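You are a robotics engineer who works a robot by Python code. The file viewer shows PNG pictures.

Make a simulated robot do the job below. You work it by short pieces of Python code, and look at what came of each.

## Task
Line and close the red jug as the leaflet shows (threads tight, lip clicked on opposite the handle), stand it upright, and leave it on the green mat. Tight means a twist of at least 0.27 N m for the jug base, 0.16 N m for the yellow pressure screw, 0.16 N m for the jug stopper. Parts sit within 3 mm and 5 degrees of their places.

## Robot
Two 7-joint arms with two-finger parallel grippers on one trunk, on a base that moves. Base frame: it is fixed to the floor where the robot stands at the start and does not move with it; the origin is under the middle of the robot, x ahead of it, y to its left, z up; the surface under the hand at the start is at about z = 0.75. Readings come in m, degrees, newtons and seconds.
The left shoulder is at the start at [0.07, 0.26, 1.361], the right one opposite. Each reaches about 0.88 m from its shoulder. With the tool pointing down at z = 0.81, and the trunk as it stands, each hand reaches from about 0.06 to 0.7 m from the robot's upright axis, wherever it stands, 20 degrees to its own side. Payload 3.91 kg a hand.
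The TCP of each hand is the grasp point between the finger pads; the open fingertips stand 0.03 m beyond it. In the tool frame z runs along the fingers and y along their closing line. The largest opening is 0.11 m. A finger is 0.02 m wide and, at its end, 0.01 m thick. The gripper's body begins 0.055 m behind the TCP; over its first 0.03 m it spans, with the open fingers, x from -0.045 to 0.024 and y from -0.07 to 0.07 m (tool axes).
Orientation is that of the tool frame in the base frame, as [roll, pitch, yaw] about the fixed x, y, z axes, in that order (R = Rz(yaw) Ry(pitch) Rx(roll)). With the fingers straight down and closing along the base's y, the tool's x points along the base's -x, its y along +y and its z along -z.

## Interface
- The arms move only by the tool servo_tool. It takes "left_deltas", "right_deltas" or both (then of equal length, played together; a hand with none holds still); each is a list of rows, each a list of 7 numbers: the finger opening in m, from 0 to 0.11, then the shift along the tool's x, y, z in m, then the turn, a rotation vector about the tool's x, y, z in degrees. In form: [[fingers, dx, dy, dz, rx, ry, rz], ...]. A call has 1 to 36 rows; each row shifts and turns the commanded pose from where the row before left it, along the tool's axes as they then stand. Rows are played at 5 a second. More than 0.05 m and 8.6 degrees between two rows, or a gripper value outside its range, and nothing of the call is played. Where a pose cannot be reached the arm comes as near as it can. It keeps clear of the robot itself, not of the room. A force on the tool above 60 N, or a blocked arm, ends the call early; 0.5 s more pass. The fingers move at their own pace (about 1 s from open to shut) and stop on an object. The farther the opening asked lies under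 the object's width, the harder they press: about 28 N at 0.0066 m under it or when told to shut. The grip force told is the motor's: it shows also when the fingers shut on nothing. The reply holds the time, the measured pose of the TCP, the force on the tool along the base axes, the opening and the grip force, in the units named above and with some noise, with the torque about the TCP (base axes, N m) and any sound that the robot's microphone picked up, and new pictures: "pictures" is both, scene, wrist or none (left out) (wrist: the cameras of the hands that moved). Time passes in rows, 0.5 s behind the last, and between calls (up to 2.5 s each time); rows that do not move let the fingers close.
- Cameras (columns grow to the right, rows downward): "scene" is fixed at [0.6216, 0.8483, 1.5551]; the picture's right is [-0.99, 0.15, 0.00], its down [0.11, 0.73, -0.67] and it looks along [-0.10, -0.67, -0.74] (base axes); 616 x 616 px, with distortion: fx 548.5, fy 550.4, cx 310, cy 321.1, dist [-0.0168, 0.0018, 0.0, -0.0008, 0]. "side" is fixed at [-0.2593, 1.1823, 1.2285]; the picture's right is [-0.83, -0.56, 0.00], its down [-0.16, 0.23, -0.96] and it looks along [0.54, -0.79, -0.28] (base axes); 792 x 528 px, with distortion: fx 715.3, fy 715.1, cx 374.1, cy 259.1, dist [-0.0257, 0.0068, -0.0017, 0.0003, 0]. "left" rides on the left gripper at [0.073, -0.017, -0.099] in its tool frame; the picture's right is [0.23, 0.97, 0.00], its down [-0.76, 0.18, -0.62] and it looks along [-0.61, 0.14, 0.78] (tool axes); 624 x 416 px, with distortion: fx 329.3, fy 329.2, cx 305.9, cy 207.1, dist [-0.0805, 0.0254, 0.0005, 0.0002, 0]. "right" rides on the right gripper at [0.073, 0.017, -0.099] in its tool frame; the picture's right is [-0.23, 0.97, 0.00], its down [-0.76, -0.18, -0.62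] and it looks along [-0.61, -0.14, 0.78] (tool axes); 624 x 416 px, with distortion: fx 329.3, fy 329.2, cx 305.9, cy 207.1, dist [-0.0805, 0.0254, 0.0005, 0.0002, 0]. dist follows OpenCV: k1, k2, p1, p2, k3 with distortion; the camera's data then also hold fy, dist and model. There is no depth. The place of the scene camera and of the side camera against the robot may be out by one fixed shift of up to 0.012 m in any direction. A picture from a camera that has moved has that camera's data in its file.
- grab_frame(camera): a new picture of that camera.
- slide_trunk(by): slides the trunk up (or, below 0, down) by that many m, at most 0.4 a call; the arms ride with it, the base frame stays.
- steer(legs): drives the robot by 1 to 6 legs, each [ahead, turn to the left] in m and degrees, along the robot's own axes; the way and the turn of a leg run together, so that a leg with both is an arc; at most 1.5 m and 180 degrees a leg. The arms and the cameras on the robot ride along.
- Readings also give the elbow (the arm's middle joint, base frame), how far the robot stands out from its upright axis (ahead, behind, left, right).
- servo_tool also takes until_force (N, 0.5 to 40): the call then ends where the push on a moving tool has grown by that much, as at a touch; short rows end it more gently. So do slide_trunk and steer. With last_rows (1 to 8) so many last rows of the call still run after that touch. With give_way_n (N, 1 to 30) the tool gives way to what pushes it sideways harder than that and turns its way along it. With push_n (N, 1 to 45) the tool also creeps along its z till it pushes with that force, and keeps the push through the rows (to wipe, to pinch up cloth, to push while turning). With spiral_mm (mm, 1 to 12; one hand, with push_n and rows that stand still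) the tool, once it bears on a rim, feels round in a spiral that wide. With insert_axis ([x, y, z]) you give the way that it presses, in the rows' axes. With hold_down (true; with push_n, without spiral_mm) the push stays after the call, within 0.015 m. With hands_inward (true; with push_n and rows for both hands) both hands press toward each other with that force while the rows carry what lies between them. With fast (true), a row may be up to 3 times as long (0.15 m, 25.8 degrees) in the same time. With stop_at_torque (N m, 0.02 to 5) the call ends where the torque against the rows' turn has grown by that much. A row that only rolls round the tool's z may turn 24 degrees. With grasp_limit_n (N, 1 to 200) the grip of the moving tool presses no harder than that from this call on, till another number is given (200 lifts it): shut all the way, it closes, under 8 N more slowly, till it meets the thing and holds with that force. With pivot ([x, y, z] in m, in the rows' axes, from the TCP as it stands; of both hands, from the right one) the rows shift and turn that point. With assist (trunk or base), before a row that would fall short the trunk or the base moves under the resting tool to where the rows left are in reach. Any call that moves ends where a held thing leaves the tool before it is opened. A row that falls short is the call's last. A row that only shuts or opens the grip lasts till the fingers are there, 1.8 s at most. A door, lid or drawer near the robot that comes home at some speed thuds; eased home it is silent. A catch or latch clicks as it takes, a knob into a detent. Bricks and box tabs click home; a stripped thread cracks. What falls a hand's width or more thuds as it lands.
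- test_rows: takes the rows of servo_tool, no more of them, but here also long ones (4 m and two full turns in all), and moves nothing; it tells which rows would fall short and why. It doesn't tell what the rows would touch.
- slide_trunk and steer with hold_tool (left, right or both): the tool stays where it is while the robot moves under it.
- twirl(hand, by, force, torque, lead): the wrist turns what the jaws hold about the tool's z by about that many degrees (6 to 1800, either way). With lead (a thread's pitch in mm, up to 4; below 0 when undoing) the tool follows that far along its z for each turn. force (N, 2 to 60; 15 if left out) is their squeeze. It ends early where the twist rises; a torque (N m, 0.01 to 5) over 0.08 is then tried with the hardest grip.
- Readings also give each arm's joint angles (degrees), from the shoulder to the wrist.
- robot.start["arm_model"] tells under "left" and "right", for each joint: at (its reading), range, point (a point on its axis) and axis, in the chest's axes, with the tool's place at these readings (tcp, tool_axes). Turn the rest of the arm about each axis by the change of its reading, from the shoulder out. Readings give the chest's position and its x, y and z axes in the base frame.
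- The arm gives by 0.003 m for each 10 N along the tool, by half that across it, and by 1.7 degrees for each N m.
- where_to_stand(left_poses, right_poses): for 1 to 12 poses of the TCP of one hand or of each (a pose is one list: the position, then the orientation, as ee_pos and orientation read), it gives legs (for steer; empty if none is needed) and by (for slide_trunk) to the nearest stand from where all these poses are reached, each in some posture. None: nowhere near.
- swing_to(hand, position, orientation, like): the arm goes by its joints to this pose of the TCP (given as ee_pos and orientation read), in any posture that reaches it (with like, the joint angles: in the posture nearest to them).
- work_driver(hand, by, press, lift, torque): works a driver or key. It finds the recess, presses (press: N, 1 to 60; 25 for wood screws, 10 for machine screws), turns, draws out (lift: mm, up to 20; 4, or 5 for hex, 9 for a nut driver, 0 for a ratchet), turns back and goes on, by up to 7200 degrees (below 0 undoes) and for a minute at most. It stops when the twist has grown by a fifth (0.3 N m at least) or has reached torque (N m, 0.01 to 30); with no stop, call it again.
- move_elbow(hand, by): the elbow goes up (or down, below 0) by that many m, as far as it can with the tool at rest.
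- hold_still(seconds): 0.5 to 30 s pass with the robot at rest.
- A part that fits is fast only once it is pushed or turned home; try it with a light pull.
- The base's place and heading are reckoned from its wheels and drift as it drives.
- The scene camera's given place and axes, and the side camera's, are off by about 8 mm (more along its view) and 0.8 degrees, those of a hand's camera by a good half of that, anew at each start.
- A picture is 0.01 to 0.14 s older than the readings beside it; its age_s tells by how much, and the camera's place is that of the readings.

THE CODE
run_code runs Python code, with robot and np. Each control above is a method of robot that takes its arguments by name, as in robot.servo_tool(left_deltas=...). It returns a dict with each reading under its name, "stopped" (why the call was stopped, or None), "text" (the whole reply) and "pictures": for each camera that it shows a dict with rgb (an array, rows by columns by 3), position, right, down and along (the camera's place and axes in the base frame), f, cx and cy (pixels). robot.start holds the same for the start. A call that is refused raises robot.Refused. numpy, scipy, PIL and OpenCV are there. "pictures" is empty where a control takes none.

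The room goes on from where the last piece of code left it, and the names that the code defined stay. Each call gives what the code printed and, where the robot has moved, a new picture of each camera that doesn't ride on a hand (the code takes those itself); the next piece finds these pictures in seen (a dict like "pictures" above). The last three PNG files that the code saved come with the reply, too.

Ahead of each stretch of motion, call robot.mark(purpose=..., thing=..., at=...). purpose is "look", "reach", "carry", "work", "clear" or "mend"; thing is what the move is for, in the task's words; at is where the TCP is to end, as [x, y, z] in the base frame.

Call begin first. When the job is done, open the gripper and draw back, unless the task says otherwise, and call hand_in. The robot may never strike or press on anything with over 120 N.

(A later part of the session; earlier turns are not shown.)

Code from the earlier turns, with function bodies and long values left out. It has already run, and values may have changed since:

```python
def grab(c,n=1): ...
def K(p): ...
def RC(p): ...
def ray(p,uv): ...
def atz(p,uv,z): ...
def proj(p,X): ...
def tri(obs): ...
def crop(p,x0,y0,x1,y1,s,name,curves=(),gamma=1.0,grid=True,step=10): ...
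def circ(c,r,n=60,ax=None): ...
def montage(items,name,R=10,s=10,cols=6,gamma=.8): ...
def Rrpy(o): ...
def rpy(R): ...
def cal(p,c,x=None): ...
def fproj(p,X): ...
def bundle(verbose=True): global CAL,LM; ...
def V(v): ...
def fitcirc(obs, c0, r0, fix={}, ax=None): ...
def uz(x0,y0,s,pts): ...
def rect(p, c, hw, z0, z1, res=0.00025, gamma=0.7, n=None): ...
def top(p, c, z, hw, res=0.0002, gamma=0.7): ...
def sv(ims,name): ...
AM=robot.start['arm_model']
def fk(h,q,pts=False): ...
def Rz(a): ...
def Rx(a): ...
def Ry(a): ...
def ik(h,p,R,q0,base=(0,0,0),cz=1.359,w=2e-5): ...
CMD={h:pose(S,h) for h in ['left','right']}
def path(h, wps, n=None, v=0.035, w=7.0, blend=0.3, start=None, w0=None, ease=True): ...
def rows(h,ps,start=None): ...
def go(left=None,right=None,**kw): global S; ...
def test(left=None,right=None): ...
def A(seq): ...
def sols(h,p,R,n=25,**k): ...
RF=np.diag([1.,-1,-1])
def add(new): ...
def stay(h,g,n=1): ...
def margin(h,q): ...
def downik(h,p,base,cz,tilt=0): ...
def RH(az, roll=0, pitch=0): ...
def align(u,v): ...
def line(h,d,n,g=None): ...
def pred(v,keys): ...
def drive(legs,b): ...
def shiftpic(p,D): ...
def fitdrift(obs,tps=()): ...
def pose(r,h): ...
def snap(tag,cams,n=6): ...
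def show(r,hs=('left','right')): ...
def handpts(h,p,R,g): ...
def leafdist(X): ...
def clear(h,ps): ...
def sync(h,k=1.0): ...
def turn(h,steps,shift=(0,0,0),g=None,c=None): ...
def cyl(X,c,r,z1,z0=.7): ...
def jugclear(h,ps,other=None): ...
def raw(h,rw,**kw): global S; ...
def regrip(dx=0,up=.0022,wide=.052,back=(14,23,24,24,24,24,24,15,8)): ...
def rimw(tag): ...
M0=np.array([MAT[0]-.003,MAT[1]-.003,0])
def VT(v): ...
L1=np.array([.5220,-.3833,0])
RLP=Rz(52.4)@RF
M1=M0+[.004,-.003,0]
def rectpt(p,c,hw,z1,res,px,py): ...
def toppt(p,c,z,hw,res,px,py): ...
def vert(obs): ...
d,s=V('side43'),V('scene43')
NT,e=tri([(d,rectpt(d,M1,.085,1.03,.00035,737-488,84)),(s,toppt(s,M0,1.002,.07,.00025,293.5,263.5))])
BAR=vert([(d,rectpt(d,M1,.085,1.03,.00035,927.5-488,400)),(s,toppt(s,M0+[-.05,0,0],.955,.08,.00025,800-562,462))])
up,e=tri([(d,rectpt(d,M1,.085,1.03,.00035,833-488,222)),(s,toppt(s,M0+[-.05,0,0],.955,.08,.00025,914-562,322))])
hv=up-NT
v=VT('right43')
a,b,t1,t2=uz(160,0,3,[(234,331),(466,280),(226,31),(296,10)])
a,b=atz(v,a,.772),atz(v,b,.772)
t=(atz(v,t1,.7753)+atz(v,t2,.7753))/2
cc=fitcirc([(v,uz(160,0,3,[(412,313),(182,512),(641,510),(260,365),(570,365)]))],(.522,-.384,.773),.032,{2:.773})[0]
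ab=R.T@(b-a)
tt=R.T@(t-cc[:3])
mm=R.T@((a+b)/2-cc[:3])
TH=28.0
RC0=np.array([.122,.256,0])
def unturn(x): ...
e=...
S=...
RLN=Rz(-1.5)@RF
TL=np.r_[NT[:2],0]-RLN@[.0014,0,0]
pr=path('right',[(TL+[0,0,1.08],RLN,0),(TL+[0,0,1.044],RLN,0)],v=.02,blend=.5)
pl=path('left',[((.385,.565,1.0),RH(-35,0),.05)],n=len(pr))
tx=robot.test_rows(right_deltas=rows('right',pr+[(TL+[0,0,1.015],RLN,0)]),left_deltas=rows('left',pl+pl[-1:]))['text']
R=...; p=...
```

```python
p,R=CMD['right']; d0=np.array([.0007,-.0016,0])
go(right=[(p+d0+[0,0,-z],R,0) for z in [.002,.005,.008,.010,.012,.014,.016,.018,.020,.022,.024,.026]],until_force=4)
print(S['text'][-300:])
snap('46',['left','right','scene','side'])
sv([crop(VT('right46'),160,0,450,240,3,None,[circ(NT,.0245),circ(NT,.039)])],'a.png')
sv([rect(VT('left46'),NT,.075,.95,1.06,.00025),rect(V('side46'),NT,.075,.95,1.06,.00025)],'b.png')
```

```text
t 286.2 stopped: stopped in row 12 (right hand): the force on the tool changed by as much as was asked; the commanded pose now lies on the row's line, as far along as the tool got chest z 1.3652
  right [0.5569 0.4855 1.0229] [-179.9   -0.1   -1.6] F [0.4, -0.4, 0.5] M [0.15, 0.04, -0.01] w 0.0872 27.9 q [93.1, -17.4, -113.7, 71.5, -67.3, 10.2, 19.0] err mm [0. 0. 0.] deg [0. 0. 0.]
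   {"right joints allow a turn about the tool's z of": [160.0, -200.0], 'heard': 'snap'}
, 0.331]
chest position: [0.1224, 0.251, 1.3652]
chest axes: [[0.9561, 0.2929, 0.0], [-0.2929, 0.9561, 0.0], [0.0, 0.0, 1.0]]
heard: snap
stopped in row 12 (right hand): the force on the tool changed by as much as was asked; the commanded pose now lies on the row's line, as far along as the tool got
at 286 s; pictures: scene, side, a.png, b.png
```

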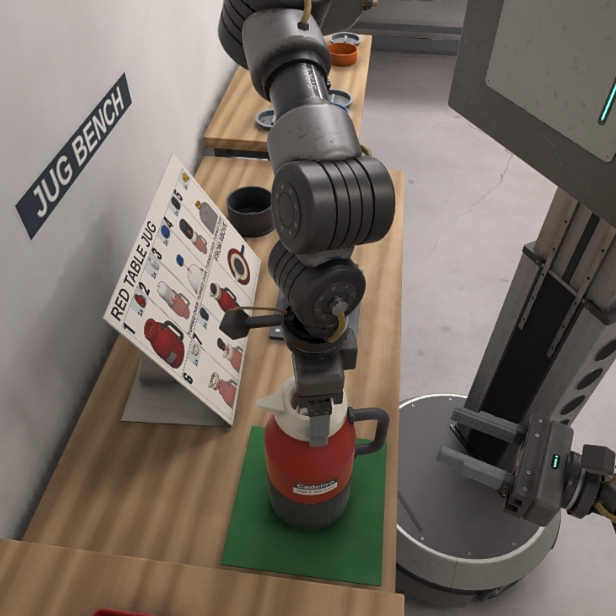

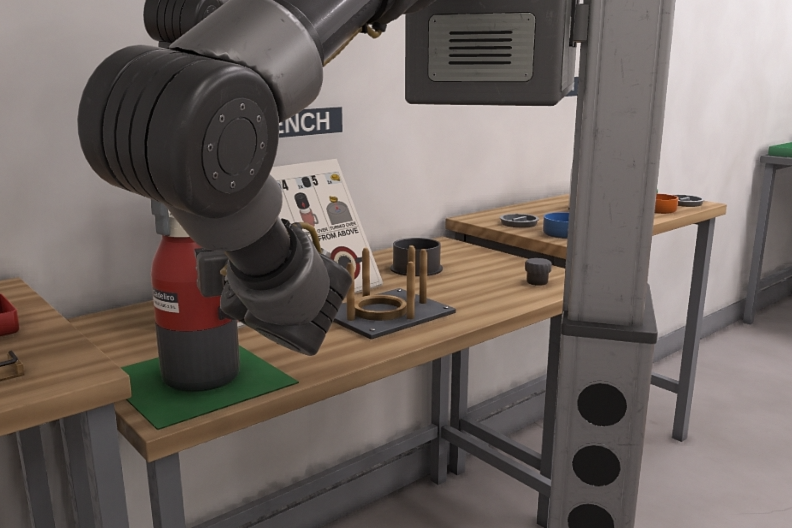

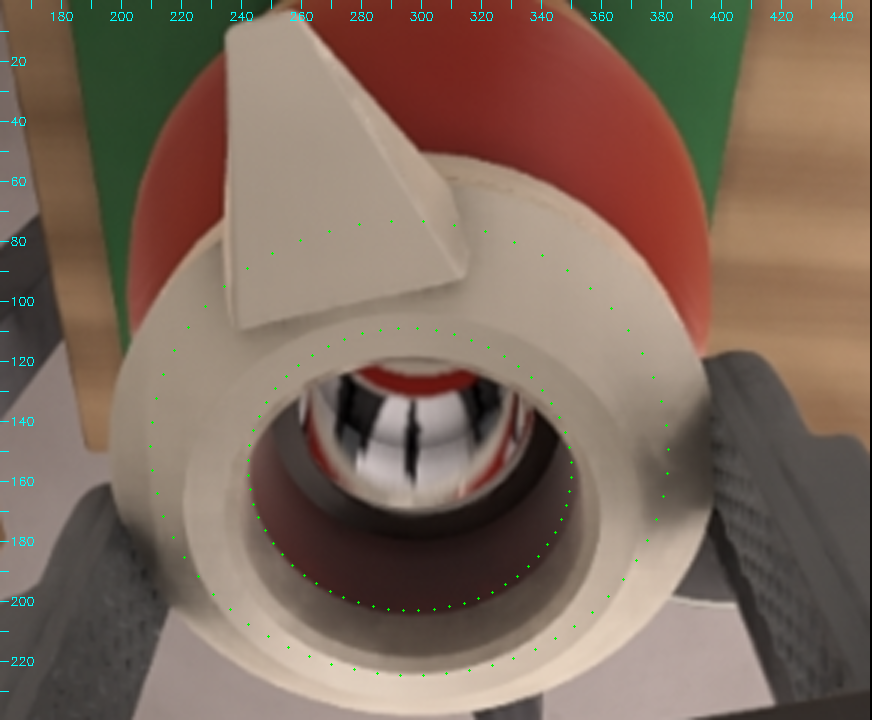

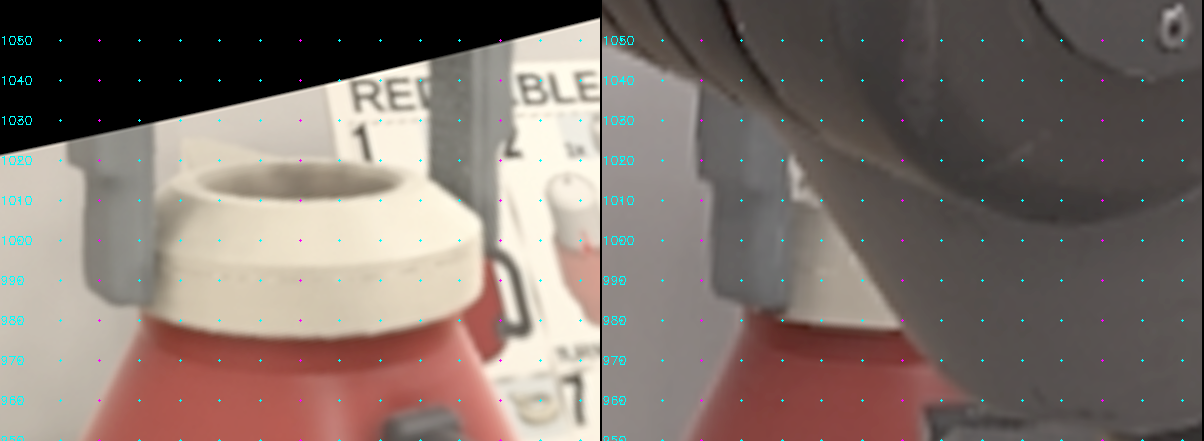

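```python
robot.mark(purpose='work',thing='lip',at=list(CMD['right'][0]))
p,R=CMD['right']; p=p+[0,.0004,0]
go(right=[(p-[0,0,z],R,0) for z in (.002,.004,.005)])
go(right=[(p-[0,0,z],R,0) for z in (.0025,0,-.0015)])
snap('47',['left','scene'])
sv([rect(VT('left47'),NT,.075,.95,1.06,.00025)],'b.png')
ST=np.array([.3065,-.2669,0])
for yw in (20,50,80):
    seq=A([(TL+[0,0,1.08],RLN,.105),((.55,.1,1.05),Rz(yw*.3)@RF,.09),((.46,-.2,.95),Rz(yw*.7)@RF,.08),(ST+[0,0,.86],Rz(yw)@RF,.08),(ST+[0,0,.808],Rz(yw)@RF,.08),((.46,-.2,.97),Rz(yw+30)@RF,.08),((.56,.1,1.1),Rz(140)@RF,.08),(TL+[0,0,1.1],Rz(180)@RF,.08),(TL+[0,0,1.045],Rz(180)@RF,.08)])
    q=np.array(S['right_joint angles']); print(yw)
    for pp,RR,g in seq:
        q,e=ik('right',pp,RR,q,(.1227,.256,17.3),1.364); print('  ',q.round(0),round(e,3))
    test(right=seq)
```

```text
t 286.9 stopped: None chest z 1.3653
  right [0.5569 0.4855 1.0229] [-179.9   -0.2   -1.6] F [1.3, -1.2, 9.8] M [0.07, 0.05, 0.02] w 0.0872 28.6 q [93.0, -17.5, -113.8, 71.2, -67.3, 10.3, 18.8] err mm [ 0.  -0.4  5. ] deg [-0.  -0.1  0. ]
   {"right joints allow a turn about the tool's z of": [160.0, -200.0]}
t 287.7 stopped: None chest z 1.3647
  right [0.5571 0.4859 1.023 ] [180.   -0.1  -1.6] F [-0.8, 0.0, -4.7] M [0.1, -0.02, 0.0] w 0.0872 27.8 q [93.1, -17.4, -113.6, 71.5, -67.4, 10.3, 19.0] err mm [ 0.2 -0.  -1.4] deg [-0.1  0.  -0. ]
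   {"right joints allow a turn about the tool's z of": [160.0, -200.0]}
20
   [  99.  -16. -109.   75.  -71.   14.   20.] 0.0
   [ 101.   41. -121.  138.  -68.  -11.   13.] 0.0
   [  88.  101. -128.  125.  -55.  -21.  -70.] 0.0
   [  48.   93. -147.  113.   10.  -21.  -99.] 0.0
   [  38.   80. -147.  105.   19.  -21.  -92.] 0.0
   [  55.  101.  -99.  128.  -50.  -19. -103.] 0.0
   [  97.   46.  -99.  140.  -84.   -0. -119.] 0.0
   [ 101.  -15. -108.   76.  -73.   15. -161.] 0.0
   [  95.  -16. -112.   73.  -69.   11. -162.] 0.0
every row is in reach
50
   [  99.  -16. -109.   75.  -71.   14.   20.] 0.0
   [ 101.   42. -120.  138.  -68.  -11.    4.] 0.0
   [  88.  101. -128.  125.  -55.  -21.  -91.] 0.0
   [  48.   93. -147.  113.   10.  -21. -129.] 0.0
   [  38.   80. -147.  105.   19.  -21. -122.] 0.0
   [  55.  101.  -99.  128.  -50.  -19. -133.] 0.0
   [  97.   46.  -99.  140.  -84.   -0. -119.] 0.0
   [ 101.  -15. -108.   76.  -73.   15. -161.] 0.0
   [  95.  -16. -112.   73.  -69.   11. -162.] 0.0
every row is in reach
80
   [  99.  -16. -109.   75.  -71.   14.   20.] 0.0
   [ 101.   42. -120.  138.  -68.  -11.   -5.] 0.0
   [  87.  101. -128.  125.  -55.  -21. -112.] 0.0
   [  48.   93. -147.  113.   10.  -21. -159.] 0.0
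   [  38.   80. -147.  105.   19.  -21. -152.] 0.0
   [  55.  101.  -99.  128.  -50.  -19. -163.] 0.0
   [  97.   46.  -99.  140.  -84.   -0. -119.] 0.0
   [ 101.  -15. -108.   76.  -73.   15. -161.] 0.0
   [  95.  -16. -112.   73.  -69.   11. -162.] 0.0
every row is in reach
at 288 s; pictures: scene, side, b.png
```

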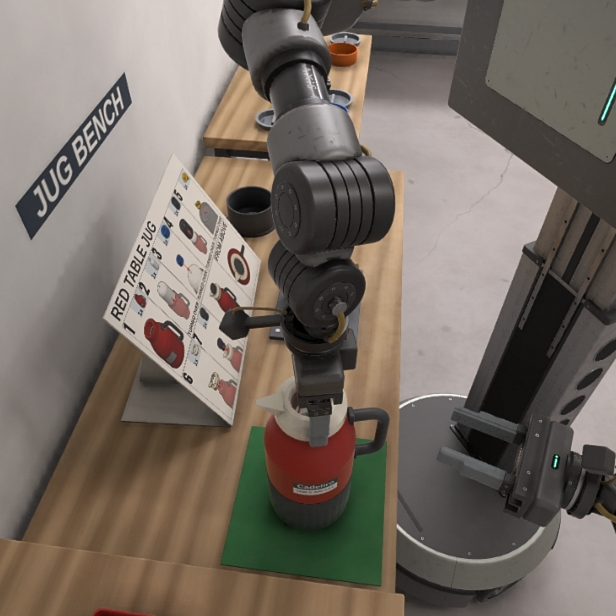

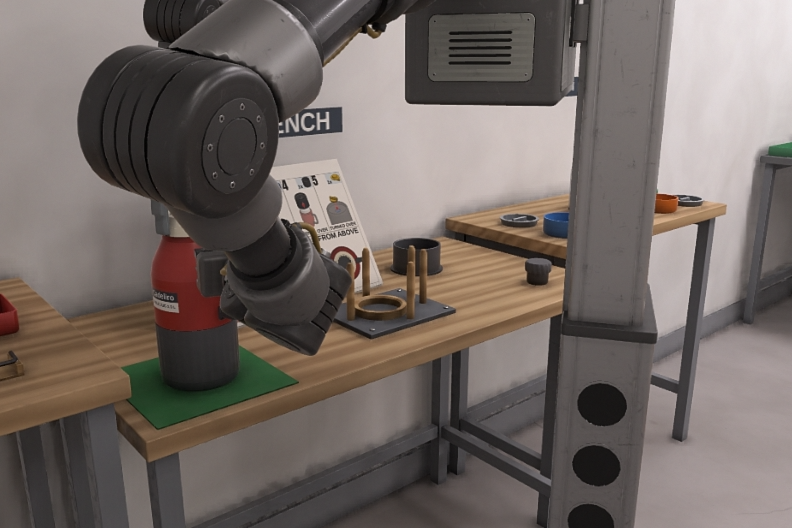

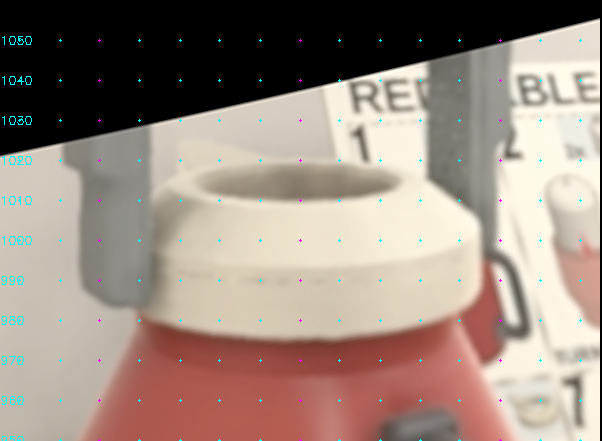

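```python
p,R=CMD['right']; p=p-[0,0,.0013]
RS=Rz(45)@RF
pr=[(p,R,0),(p,R,.108)]+path('right',[(p+[0,0,.06],RLN,.108),((.555,.33,1.085),Rz(5)@RF,.1),((.55,.08,1.04),Rz(15)@RF,.09),((.45,-.2,.94),Rz(35)@RF,.08),(ST+[0,0,.885],RS,.08),(ST+[0,0,.848],RS,.08)],start=(p,R),w0=.108,v=.036,blend=.4)
hb=np.r_[BAR,.91]; dv=Rz(-30)@[1,0,0]; sync('left')
pl=stay('left',.05,8)+path('left',[(hb-.075*dv+[0,0,.005],RH(-30,0),.046),(hb-.016*dv,RH(-30,0),.046)],v=.015,blend=.5)
print(len(pr),len(pl)); clear('right',pr)
tx=robot.test_rows(right_deltas=rows('right',pr))['text']+robot.test_rows(left_deltas=rows('left',pl))['text']; print(tx)
if tx.count('every row')==2:
    robot.mark(purpose='reach',thing='jug stopper',at=list(ST+[0,0,.808]))
    go(left=pl,right=pr)
    snap('48',['left','right','scene','side'])
    sv([crop(VT('right48'),180,20,430,230,3,None,[circ(ST+[0,0,.798],.027)]),rect(V('side48'),ST,.06,.73,.87,.00022)],'a.png')
    sv([crop(VT('left48'),130,0,490,280,3,None,[np.linspace(hb-[0,0,.03],hb+[0,0,.03],20)])],'b.png')
    sv([top(V('scene48'),NT,1.014,.085,.00025),top(V('scene48'),hb,.91,.07,.00025)],'c.png')
```

```text
32 21
clearance leaflet, wall, table [0.1425 0.2005 0.062 ]
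every row is in reachevery row is in reach
t 294.8 stopped: None chest z 1.3661
  left [0.4473 0.4971 0.9104] [ 14.7 -89.7 135.2] F [-0.3, 0.7, 0.4] M [-0.02, 0.04, -0.02] w 0.0465 0.0 q [27.8, 40.9, -112.1, 96.3, 59.4, 11.0, -139.0] err mm [ 1.1 -0.2  0.4] deg [-0.2 -0.2 -0.1]
  right [ 0.3078 -0.2681  0.8511] [179.8   0.2  45.2] F [-0.4, 0.2, -1.2] M [-0.03, 0.02, 0.0] w 0.0804 0.0 q [36.3, 90.2, -136.9, 112.2, 11.2, -22.0, -122.5] err mm [ 1.3 -1.2  3.1] deg [-0.3 -0.   0.2]
   {"left joints allow a turn about the tool's z of": [30.0, -330.0], "right joints allow a turn about the tool's z of": [290.0, -50.0]}
at 295 s; pictures: scene, side, a.png, b.png, c.png
```

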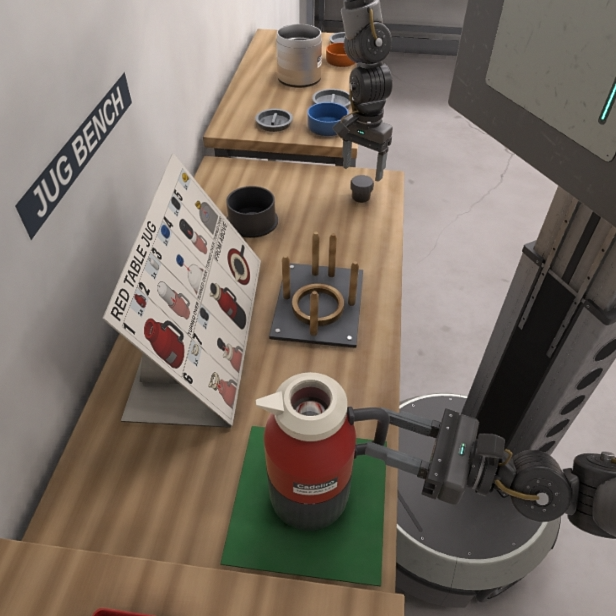

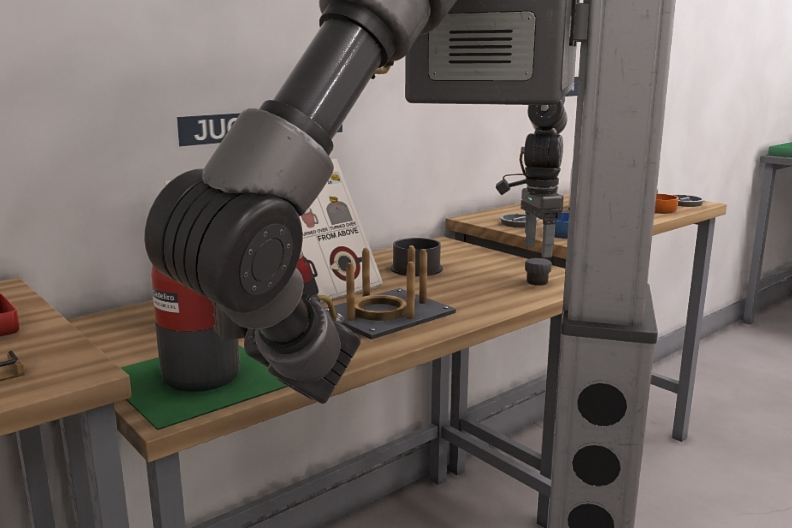

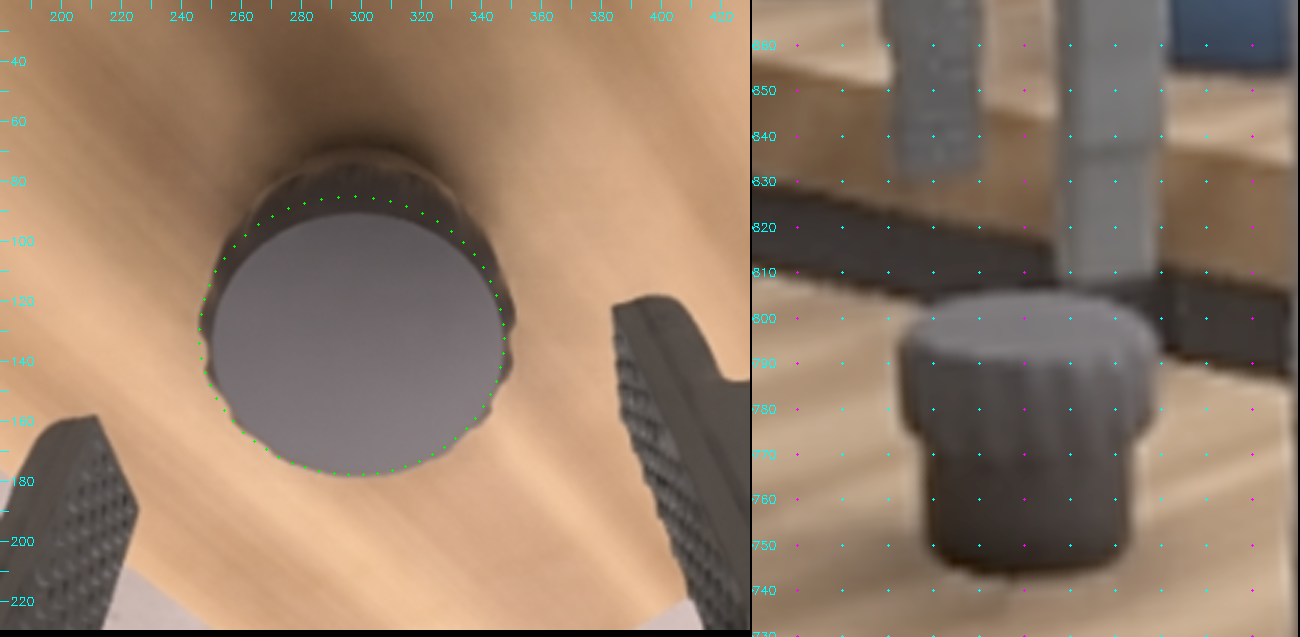

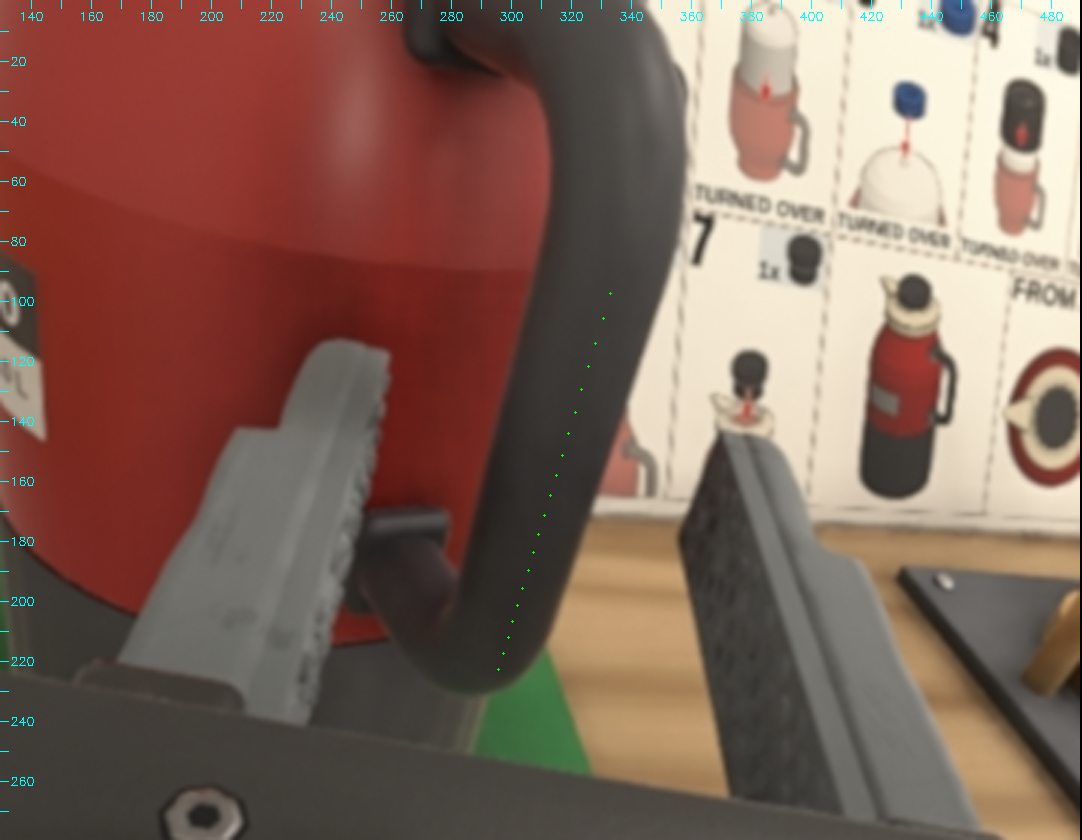

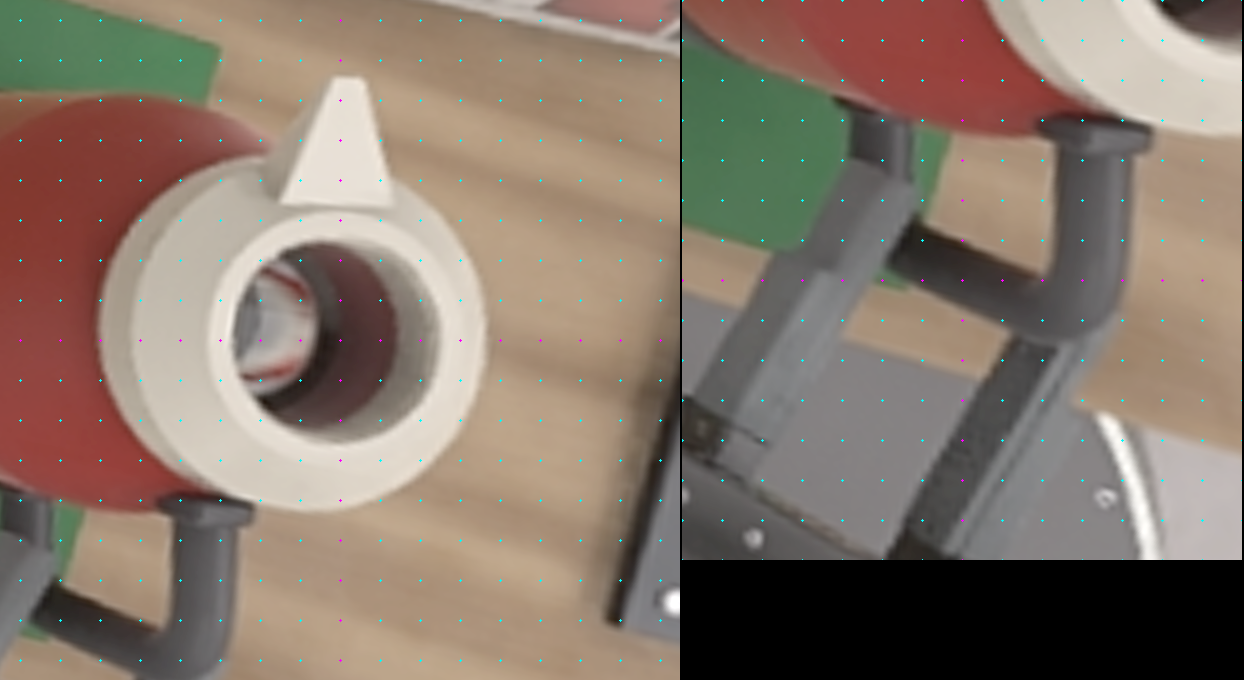

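```python
cc=fitcirc([(VT('right48'),uz(180,20,3,[(357,212),(211,345),(504,345),(360,477),(255,249),(461,251)]))],(.3065,-.267,.798),.026,{2:.798}); print(cc)
S1=np.array([cc[0][0],cc[0][1],0]); sync('right'); sync('left')
pr=path('right',[(S1+[0,0,.812],RS,.074)],n=5)+[(S1+[0,0,.812],RS,.074)]
pr+=[(pr[-1][0],RS,0)]*2
pl=stay('left',.046,6)+stay('left',0,2)
go(left=pl,right=pr)
snap('49',['left','right','scene','side'])
p,R=pose(S,'right')
sv([crop(VT('right49'),180,40,430,250,3,None,[circ(p+R@[0,0,.014],.026)]),rect(V('side49'),ST,.06,.73,.87,.00022)],'a.png')
sv([top(V('scene49'),NT,1.014,.085,.00025),top(V('scene49'),hb,.91,.07,.00025)],'c.png')
N0=np.r_[NT[:2],0]+[-.0005,.001,0]
pr=path('right',[(S1+[0,0,.875],RS,0),((.45,-.2,.97),Rz(65)@RF,0),((.555,.08,1.08),Rz(120)@RF,0),((.56,.33,1.115),Rz(165)@RF,0),(N0+[0,0,1.115],Rz(180)@RF,0),(N0+[0,0,1.087],Rz(180)@RF,0)],v=.035,blend=.4)
print(len(pr)); clear('right',pr); test(right=pr+[(N0+[0,0,1.045],Rz(180)@RF,0)])
```

```text
(array([ 0.3058, -0.2685,  0.798 ,  0.0261]), 0.10063151113505751)
t 297.1 stopped: None chest z 1.3648
  left [0.4477 0.4971 0.9102] [ 12.2 -89.8 137.7] F [-0.5, 0.9, -0.1] M [-0.03, -0.04, 0.11] w 0.0153 27.8 q [27.8, 40.9, -112.1, 96.4, 59.4, 10.9, -139.0] err mm [ 0.4 -0.  -0.2] deg [0.1 0.1 0. ]
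  right [ 0.3056 -0.2684  0.8118] [-179.8   -0.1   44.9] F [-0.8, 0.1, -0.3] M [-0.03, 0.0, 0.03] w 0.0554 28.3 q [20.4, 83.6, -124.2, 105.3, 14.5, -20.6, -119.4] err mm [-0.2  0.1 -0.2] deg [ 0.2  0.1 -0.1]
   {'left_mean force': [-0.19, 0.41, 0.31], 'right_mean force': [-0.19, 0.09, 0.13], "left joints allow a turn about the tool's z of": [30.0, -330.0], "right joints allow a turn about the tool's z of": [290.0, -50.0]}
31
clearance leaflet, wall, table [0.1621 0.2199 0.0374]
every row is in reach
at 297 s; pictures: scene, side, a.png, c.png
```

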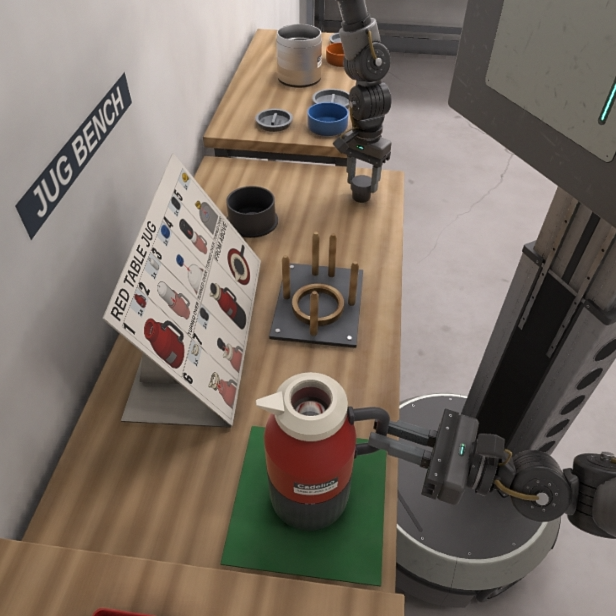

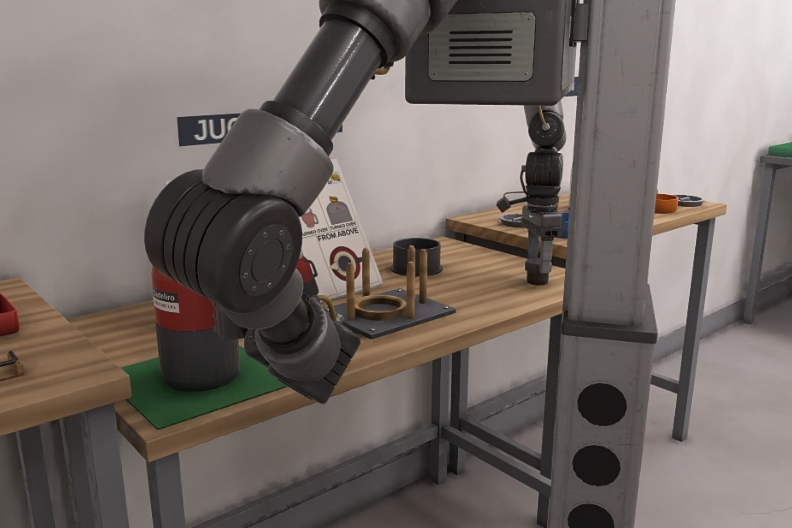

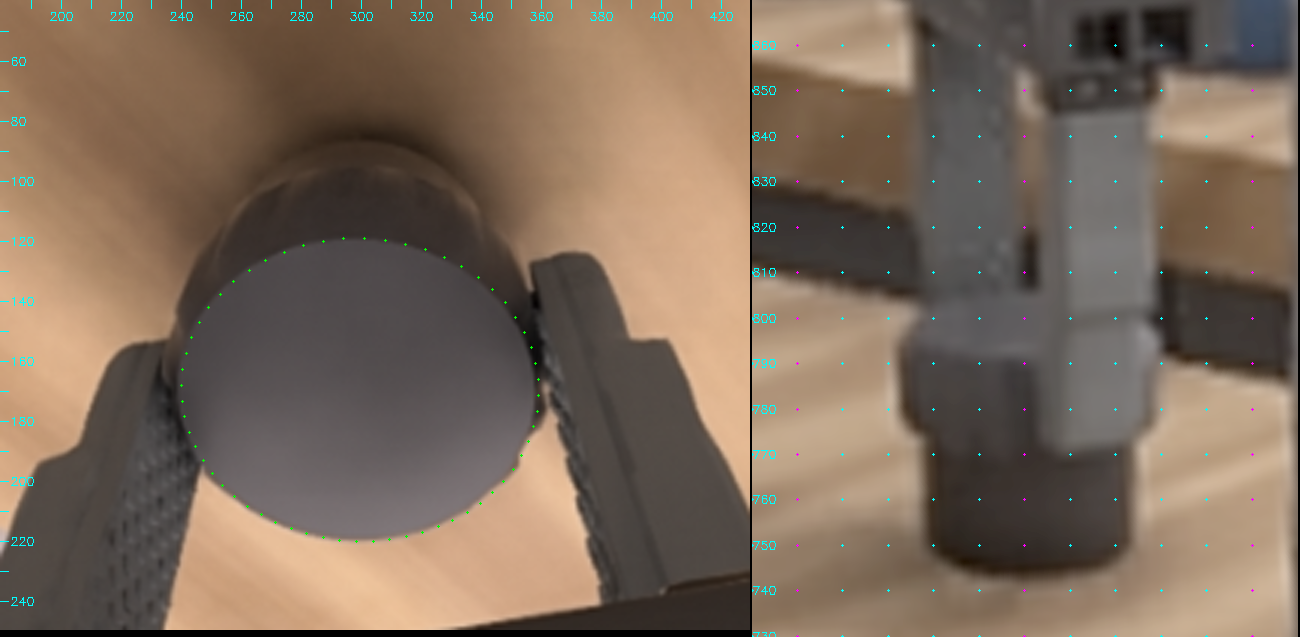

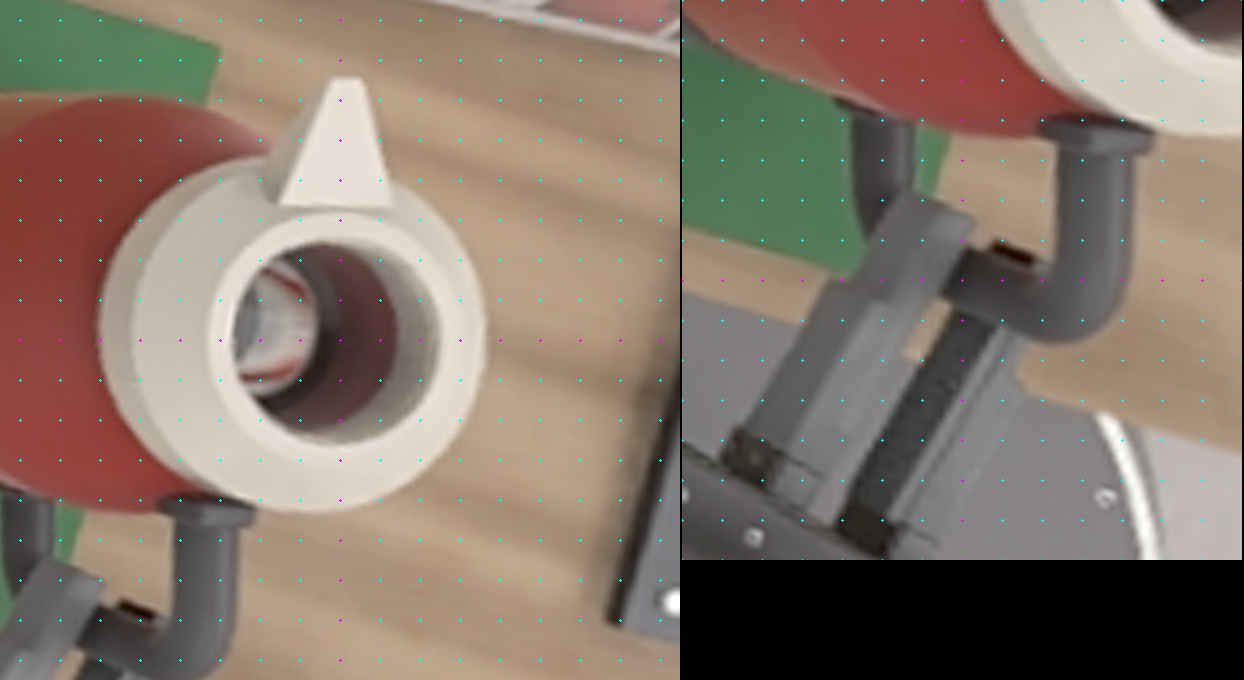

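```python
N0=np.array([.5586,.4862,0]); RN=Rz(180)@RF
robot.mark(purpose='carry',thing='jug stopper',at=list(N0+[0,0,1.052]))
pr=path('right',[(S1+[0,0,.875],RS,0),((.45,-.2,.97),Rz(65)@RF,0),((.555,.08,1.08),Rz(120)@RF,0),((.56,.33,1.115),Rz(165)@RF,0),(N0+[0,0,1.115],RN,0),(N0+[0,0,1.087],RN,0)],v=.035,blend=.4)
go(right=pr)
snap('50',['right','scene','side'])
p,R=pose(S,'right')
sv([crop(VT('right50'),170,20,430,240,4,None,[circ(N0+[0,0,1.0132],.0324),circ(N0+[0,0,1.0022],.045),circ(p+R@[0,0,.014],.026)])],'a.png')
sv([rect(V('scene50'),N0,.075,.93,1.12,.0003),top(VT('right50'),N0,1.0132,.06)],'b.png')
```

```text
t 302.9 stopped: None chest z 1.3648
  right [0.5552 0.1238 1.0858] [179.8  -0.3 128.2] F [0.5, -0.1, -0.6] M [-0.02, 0.01, -0.01] w 0.0554 27.9 q [-66.7, 146.6, 50.3, 137.4, -57.7, -4.9, -105.4] err mm [  -3.4 -362.4   -1.2] deg [  0.3   0.2 -51.8]
   {'right hand out of reach, approached as far as the arm can': 'row 19 (row 19: joint 1, 2 at its end (1 is at the shoulder); short by 0.009 m and 2.0 degrees)', "right joints allow a turn about the tool's z of": [270.0, -60.0]}
at 303 s; pictures: scene, side, a.png, b.png
```

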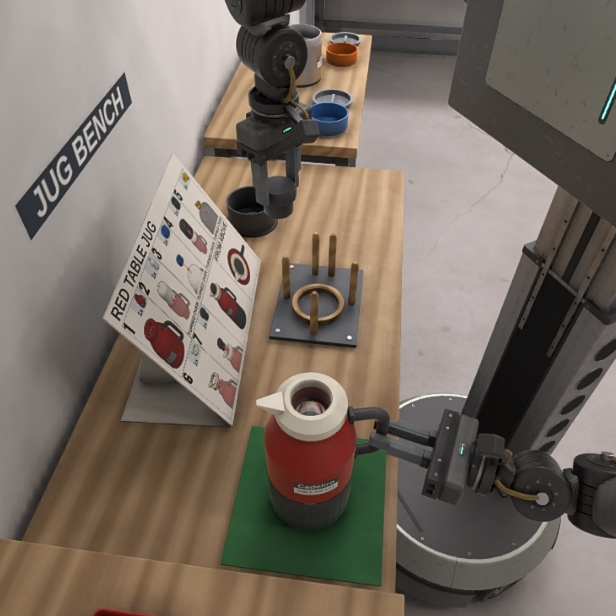

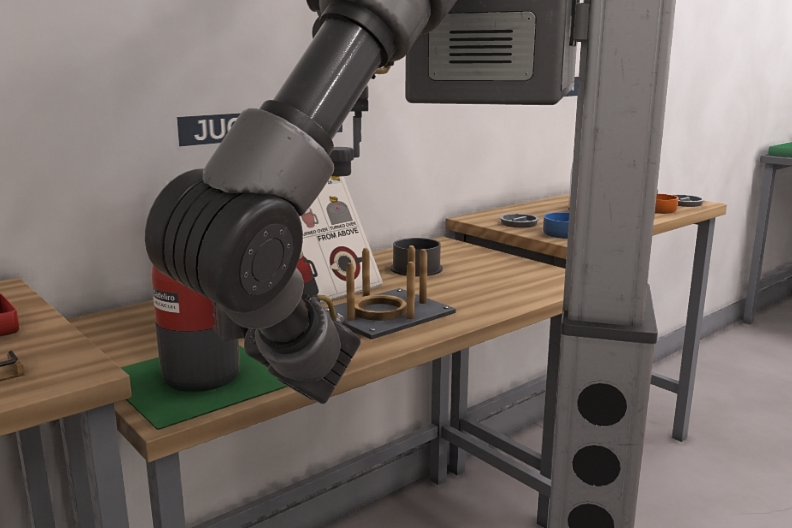

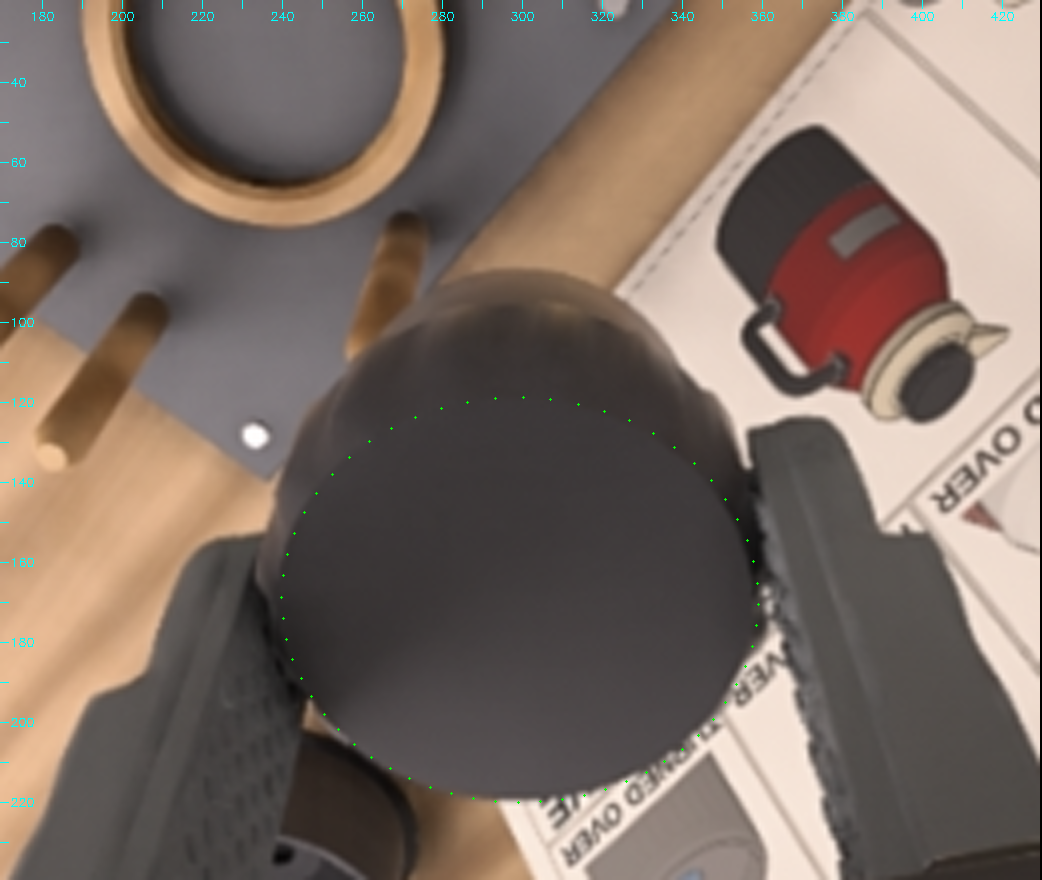

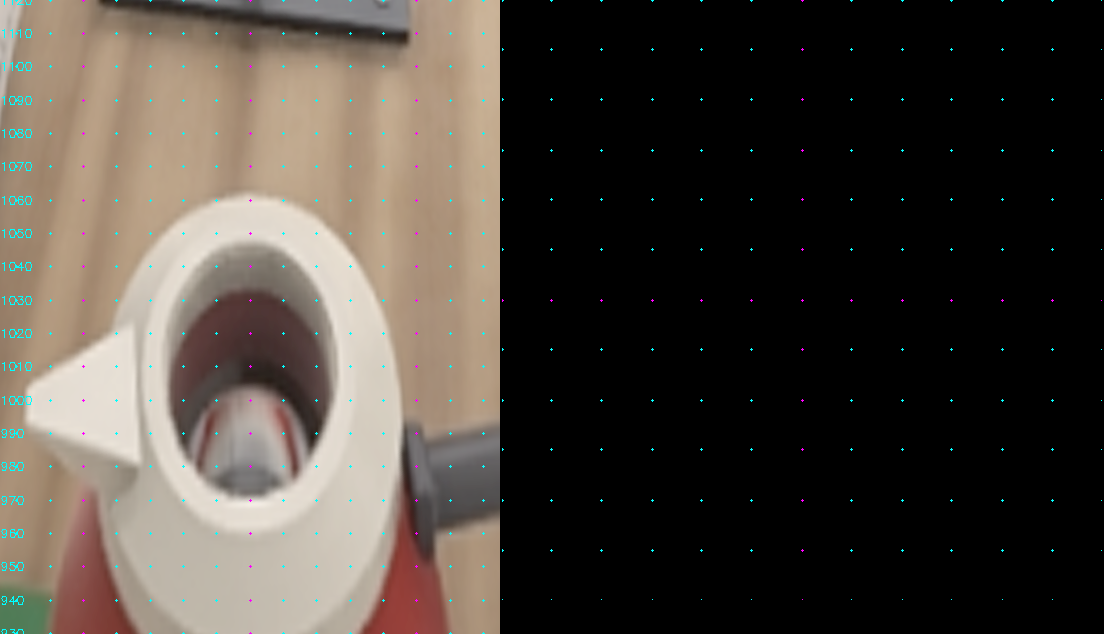

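```python
import inspect
CMD['right']=pose(S,'right')
print(AM['right']['range'])
BASE=(.1227,.256,17.3)
for yaw in [180,150,128,100,60,20]:
    Rt=Rz(yaw)@RF
    ps=path('right',[((N0[0],N0[1],1.11),Rt,0)])
    print(yaw,rpy(Rt).round(1),len(ps)); test(right=ps)
print(rpy(CMD['right'][1]), rpy(RF))
```

```text
[[-66.0, 170.0], [-23.0, 147.0], [-147.0, 147.0], [2.0, 144.0], [-84.0, 84.0], [-115.0, 115.0], [-172.0, 172.0]]
180 [180.   0. 180.] 13
right hand would fall short: row 1, 2, 3, 4, 5, 6, 7, 8, 9, 10, 11, 12, 13 (row 1: joint 1, 2 at its end (1 is at the shoulder); short by 0.009 m and 1.0 degrees; another posture of the arm reaches the last pose; with assist the robot looks for a place from which the rows are in reach)
150 [-180.    0.  150.] 13
right hand would fall short: row 1, 2, 3, 4, 5, 6, 7, 8, 9, 10, 11, 12, 13 (row 1: joint 1, 2 at its end (1 is at the shoulder); short by 0.009 m and 1.0 degrees; another posture of the arm reaches the last pose; with assist the robot looks for a place from which the rows are in reach)
128 [180.   0. 128.] 13
right hand would fall short: row 1, 2, 3, 4, 5, 6, 7, 8, 9, 10, 11, 12, 13 (row 1: joint 1, 2 at its end (1 is at the shoulder); short by 0.009 m and 0.0 degrees; another posture of the arm reaches the last pose; with assist the robot looks for a place from which the rows are in reach)
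100 [180.   0. 100.] 13
right hand would fall short: row 1, 2, 3, 4, 5, 6, 7, 8, 9, 10, 11, 12, 13 (row 1: joint 1, 2 at its end (1 is at the shoulder); short by 0.009 m and 1.0 degrees; another posture of the arm reaches the last pose; with assist the robot looks for a place from which the rows are in reach)
60 [180.   0.  60.] 13
right hand would fall short: row 1, 2, 3, 4, 5, 6, 7, 8, 9, 10, 11, 12, 13 (row 1: joint 1, 2 at its end (1 is at the shoulder); short by 0.009 m and 2.0 degrees; another posture of the arm reaches the last pose; with assist the robot looks for a place from which the rows are in reach)
20 [180.   0.  20.] 18
right hand would fall short: row 1, 2, 3, 4, 5, 6, 7, 8, 9, 10, 11, 12, 13, 14, 15, 16, 17, 18 (row 1: joint 1, 2 at its end (1 is at the shoulder); short by 0.006 m and 1.0 degrees; another posture of the arm reaches the last pose; with assist the robot looks for a place from which the rows are in reach)
[179.8     -0.3    128.1786] [180.   0.   0.]
at 303 s; pictures: scene, side
```

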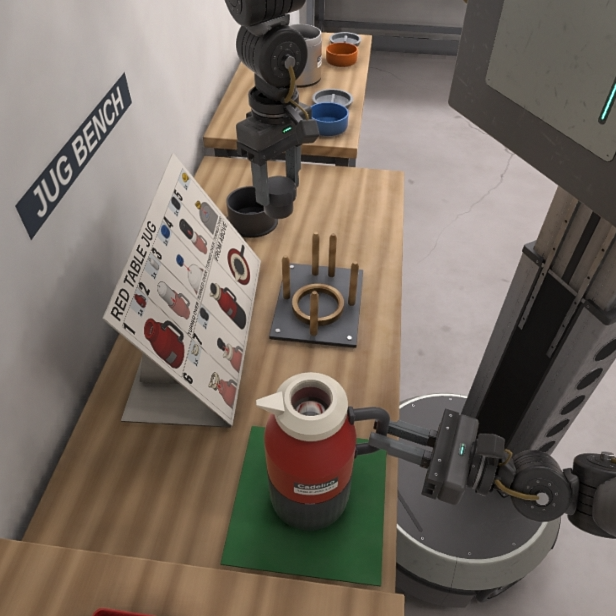

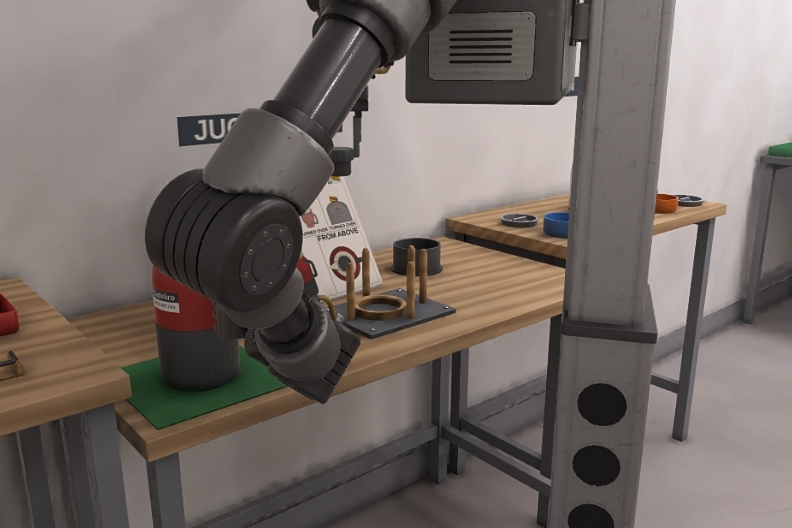

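```python
q0=np.array(S['right_joint angles']); B=Rz(BASE[2]); O=np.array([BASE[0],BASE[1],1.364])
def wfk(q):
    p,R,P=fk('right',q,True); return B@p+O,B@R,P@B.T+O
p,R,P=wfk(q0); print(p.round(3),P.round(3))
def simsw(q0,q1,n=11):
    for t in np.linspace(0,1,n):
        q=q0+(q1-q0)*t; p,R,P=wfk(q); b=p+R[:,2]*.062
        allp=np.vstack([P,p,b]); wall=0.81-(allp@[.959,-.284,0]).max()
        print('  %.1f'%t,'tcp',p.round(3),'z',R[:,2].round(2),'elb',P[3].round(2),'wall %.3f'%wall)
for pos,yaw,like in [((N0[0],N0[1],1.12),180,[101,-15,-108,76,-73,15,-161]),((.56,.33,1.12),180,[101,10,-108,110,-73,15,-161]),((.56,.15,1.12),150,[97,46,-99,140,-84,0,-119])]:
    q1,e=ik('right',pos,Rz(yaw)@RF,np.array(like,float),BASE,1.364); print(pos,yaw,q1.round(0),round(e,4)); simsw(q0,q1)
```

```text
[0.554 0.129 1.084] [[ 0.245  0.097  1.364]
 [ 0.267  0.028  1.364]
 [ 0.368 -0.006  1.402]
 [ 0.619 -0.06   1.476]
 [ 0.56   0.13   1.351]
 [ 0.554  0.128  1.274]
 [ 0.554  0.128  1.219]]
(np.float64(0.5586), np.float64(0.4862), 1.12) 180 [ 103.  -15. -106.   76.  -74.   17. -161.] 0.0
  0.0 tcp [0.554 0.129 1.084] z [-0.    0.01 -1.  ] elb [ 0.62 -0.06  1.48] wall 0.200
  0.1 tcp [0.633 0.011 1.124] z [ 0.13 -0.04 -0.99] elb [ 0.55 -0.17  1.51] wall 0.198
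  0.2 tcp [ 0.648 -0.088  1.131] z [ 0.16  0.01 -0.99] elb [ 0.48 -0.26  1.49] wall 0.155
  0.3 tcp [ 0.633 -0.126  1.09 ] z [ 0.14  0.17 -0.98] elb [ 0.42 -0.32  1.41] wall 0.162
  0.4 tcp [ 0.623 -0.085  1.026] z [ 0.08  0.4  -0.91] elb [ 0.41 -0.32  1.31] wall 0.181
  0.5 tcp [0.624 0.026 0.983] z [-0.04  0.61 -0.79] elb [ 0.44 -0.27  1.21] wall 0.169
  0.6 tcp [0.622 0.171 0.982] z [-0.21  0.71 -0.67] elb [ 0.51 -0.18  1.16] wall 0.162
  0.7 tcp [0.599 0.307 1.015] z [-0.4   0.66 -0.64] elb [ 0.58 -0.07  1.17] wall 0.182
  0.8 tcp [0.564 0.405 1.055] z [-0.48  0.47 -0.74] elb [0.62 0.05 1.24] wall 0.225
  0.9 tcp [0.543 0.46  1.085] z [-0.35  0.23 -0.91] elb [0.62 0.16 1.34] wall 0.260
  1.0 tcp [0.559 0.486 1.12 ] z [ 0.  0. -1.] elb [0.56 0.25 1.44] wall 0.340
(0.56, 0.33, 1.12) 180 [ 104.    9. -105.  112.  -73.    8. -150.] 0.0
  0.0 tcp [0.554 0.129 1.084] z [-0.    0.01 -1.  ] elb [ 0.62 -0.06  1.48] wall 0.200
  0.1 tcp [0.616 0.019 1.126] z [ 0.13 -0.05 -0.99] elb [ 0.56 -0.16  1.52] wall 0.216
  0.2 tcp [ 0.624 -0.067  1.141] z [ 0.16 -0.03 -0.99] elb [ 0.49 -0.25  1.51] wall 0.183
  0.3 tcp [ 0.607 -0.103  1.118] z [ 0.15  0.1  -0.98] elb [ 0.43 -0.3   1.45] wall 0.191
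  0.4 tcp [ 0.593 -0.077  1.075] z [ 0.1   0.29 -0.95] elb [ 0.41 -0.32  1.37] wall 0.219
  0.5 tcp [0.588 0.003 1.042] z [ 0.02  0.49 -0.87] elb [ 0.43 -0.3   1.28] wall 0.216
  0.6 tcp [0.584 0.11  1.037] z [-0.12  0.61 -0.78] elb [ 0.49 -0.25  1.23] wall 0.209
  0.7 tcp [0.568 0.213 1.055] z [-0.26  0.61 -0.75] elb [ 0.56 -0.17  1.22] wall 0.218
  0.8 tcp [0.545 0.288 1.079] z [-0.34  0.47 -0.81] elb [ 0.62 -0.07  1.26] wall 0.196
  0.9 tcp [0.536 0.325 1.098] z [-0.26  0.25 -0.93] elb [0.65 0.03 1.35] wall 0.198
  1.0 tcp [0.56 0.33 1.12] z [-0. -0. -1.] elb [0.63 0.11 1.45] wall 0.241
(0.56, 0.15, 1.12) 150 [  99.   37.  -97.  137.  -84.    4. -123.] 0.0
  0.0 tcp [0.554 0.129 1.084] z [-0.    0.01 -1.  ] elb [ 0.62 -0.06  1.48] wall 0.200
  0.1 tcp [0.604 0.024 1.128] z [ 0.13 -0.09 -0.99] elb [ 0.56 -0.14  1.53] wall 0.228
  0.2 tcp [ 0.608 -0.061  1.152] z [ 0.16 -0.12 -0.98] elb [ 0.5  -0.22  1.54] wall 0.198
  0.3 tcp [ 0.586 -0.108  1.146] z [ 0.15 -0.06 -0.99] elb [ 0.44 -0.28  1.5 ] wall 0.208
  0.4 tcp [ 0.562 -0.11   1.117] z [ 0.11  0.07 -0.99] elb [ 0.41 -0.32  1.44] wall 0.235
  0.5 tcp [ 0.546 -0.07   1.085] z [ 0.05  0.23 -0.97] elb [ 0.41 -0.33  1.37] wall 0.260
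  0.6 tcp [ 0.54  -0.006  1.065] z [-0.03  0.36 -0.93] elb [ 0.44 -0.31  1.31] wall 0.257
  0.7 tcp [0.536 0.063 1.064] z [-0.12  0.41 -0.91] elb [ 0.49 -0.27  1.28] wall 0.255
  0.8 tcp [0.533 0.118 1.075] z [-0.17  0.35 -0.92] elb [ 0.55 -0.21  1.29] wall 0.220
  0.9 tcp [0.538 0.148 1.093] z [-0.15  0.21 -0.97] elb [ 0.61 -0.14  1.33] wall 0.189
  1.0 tcp [0.56 0.15 1.12] z [ 0.  0. -1.] elb [ 0.63 -0.07  1.41] wall 0.185
at 303 s; pictures: none, as the robot has not moved
```

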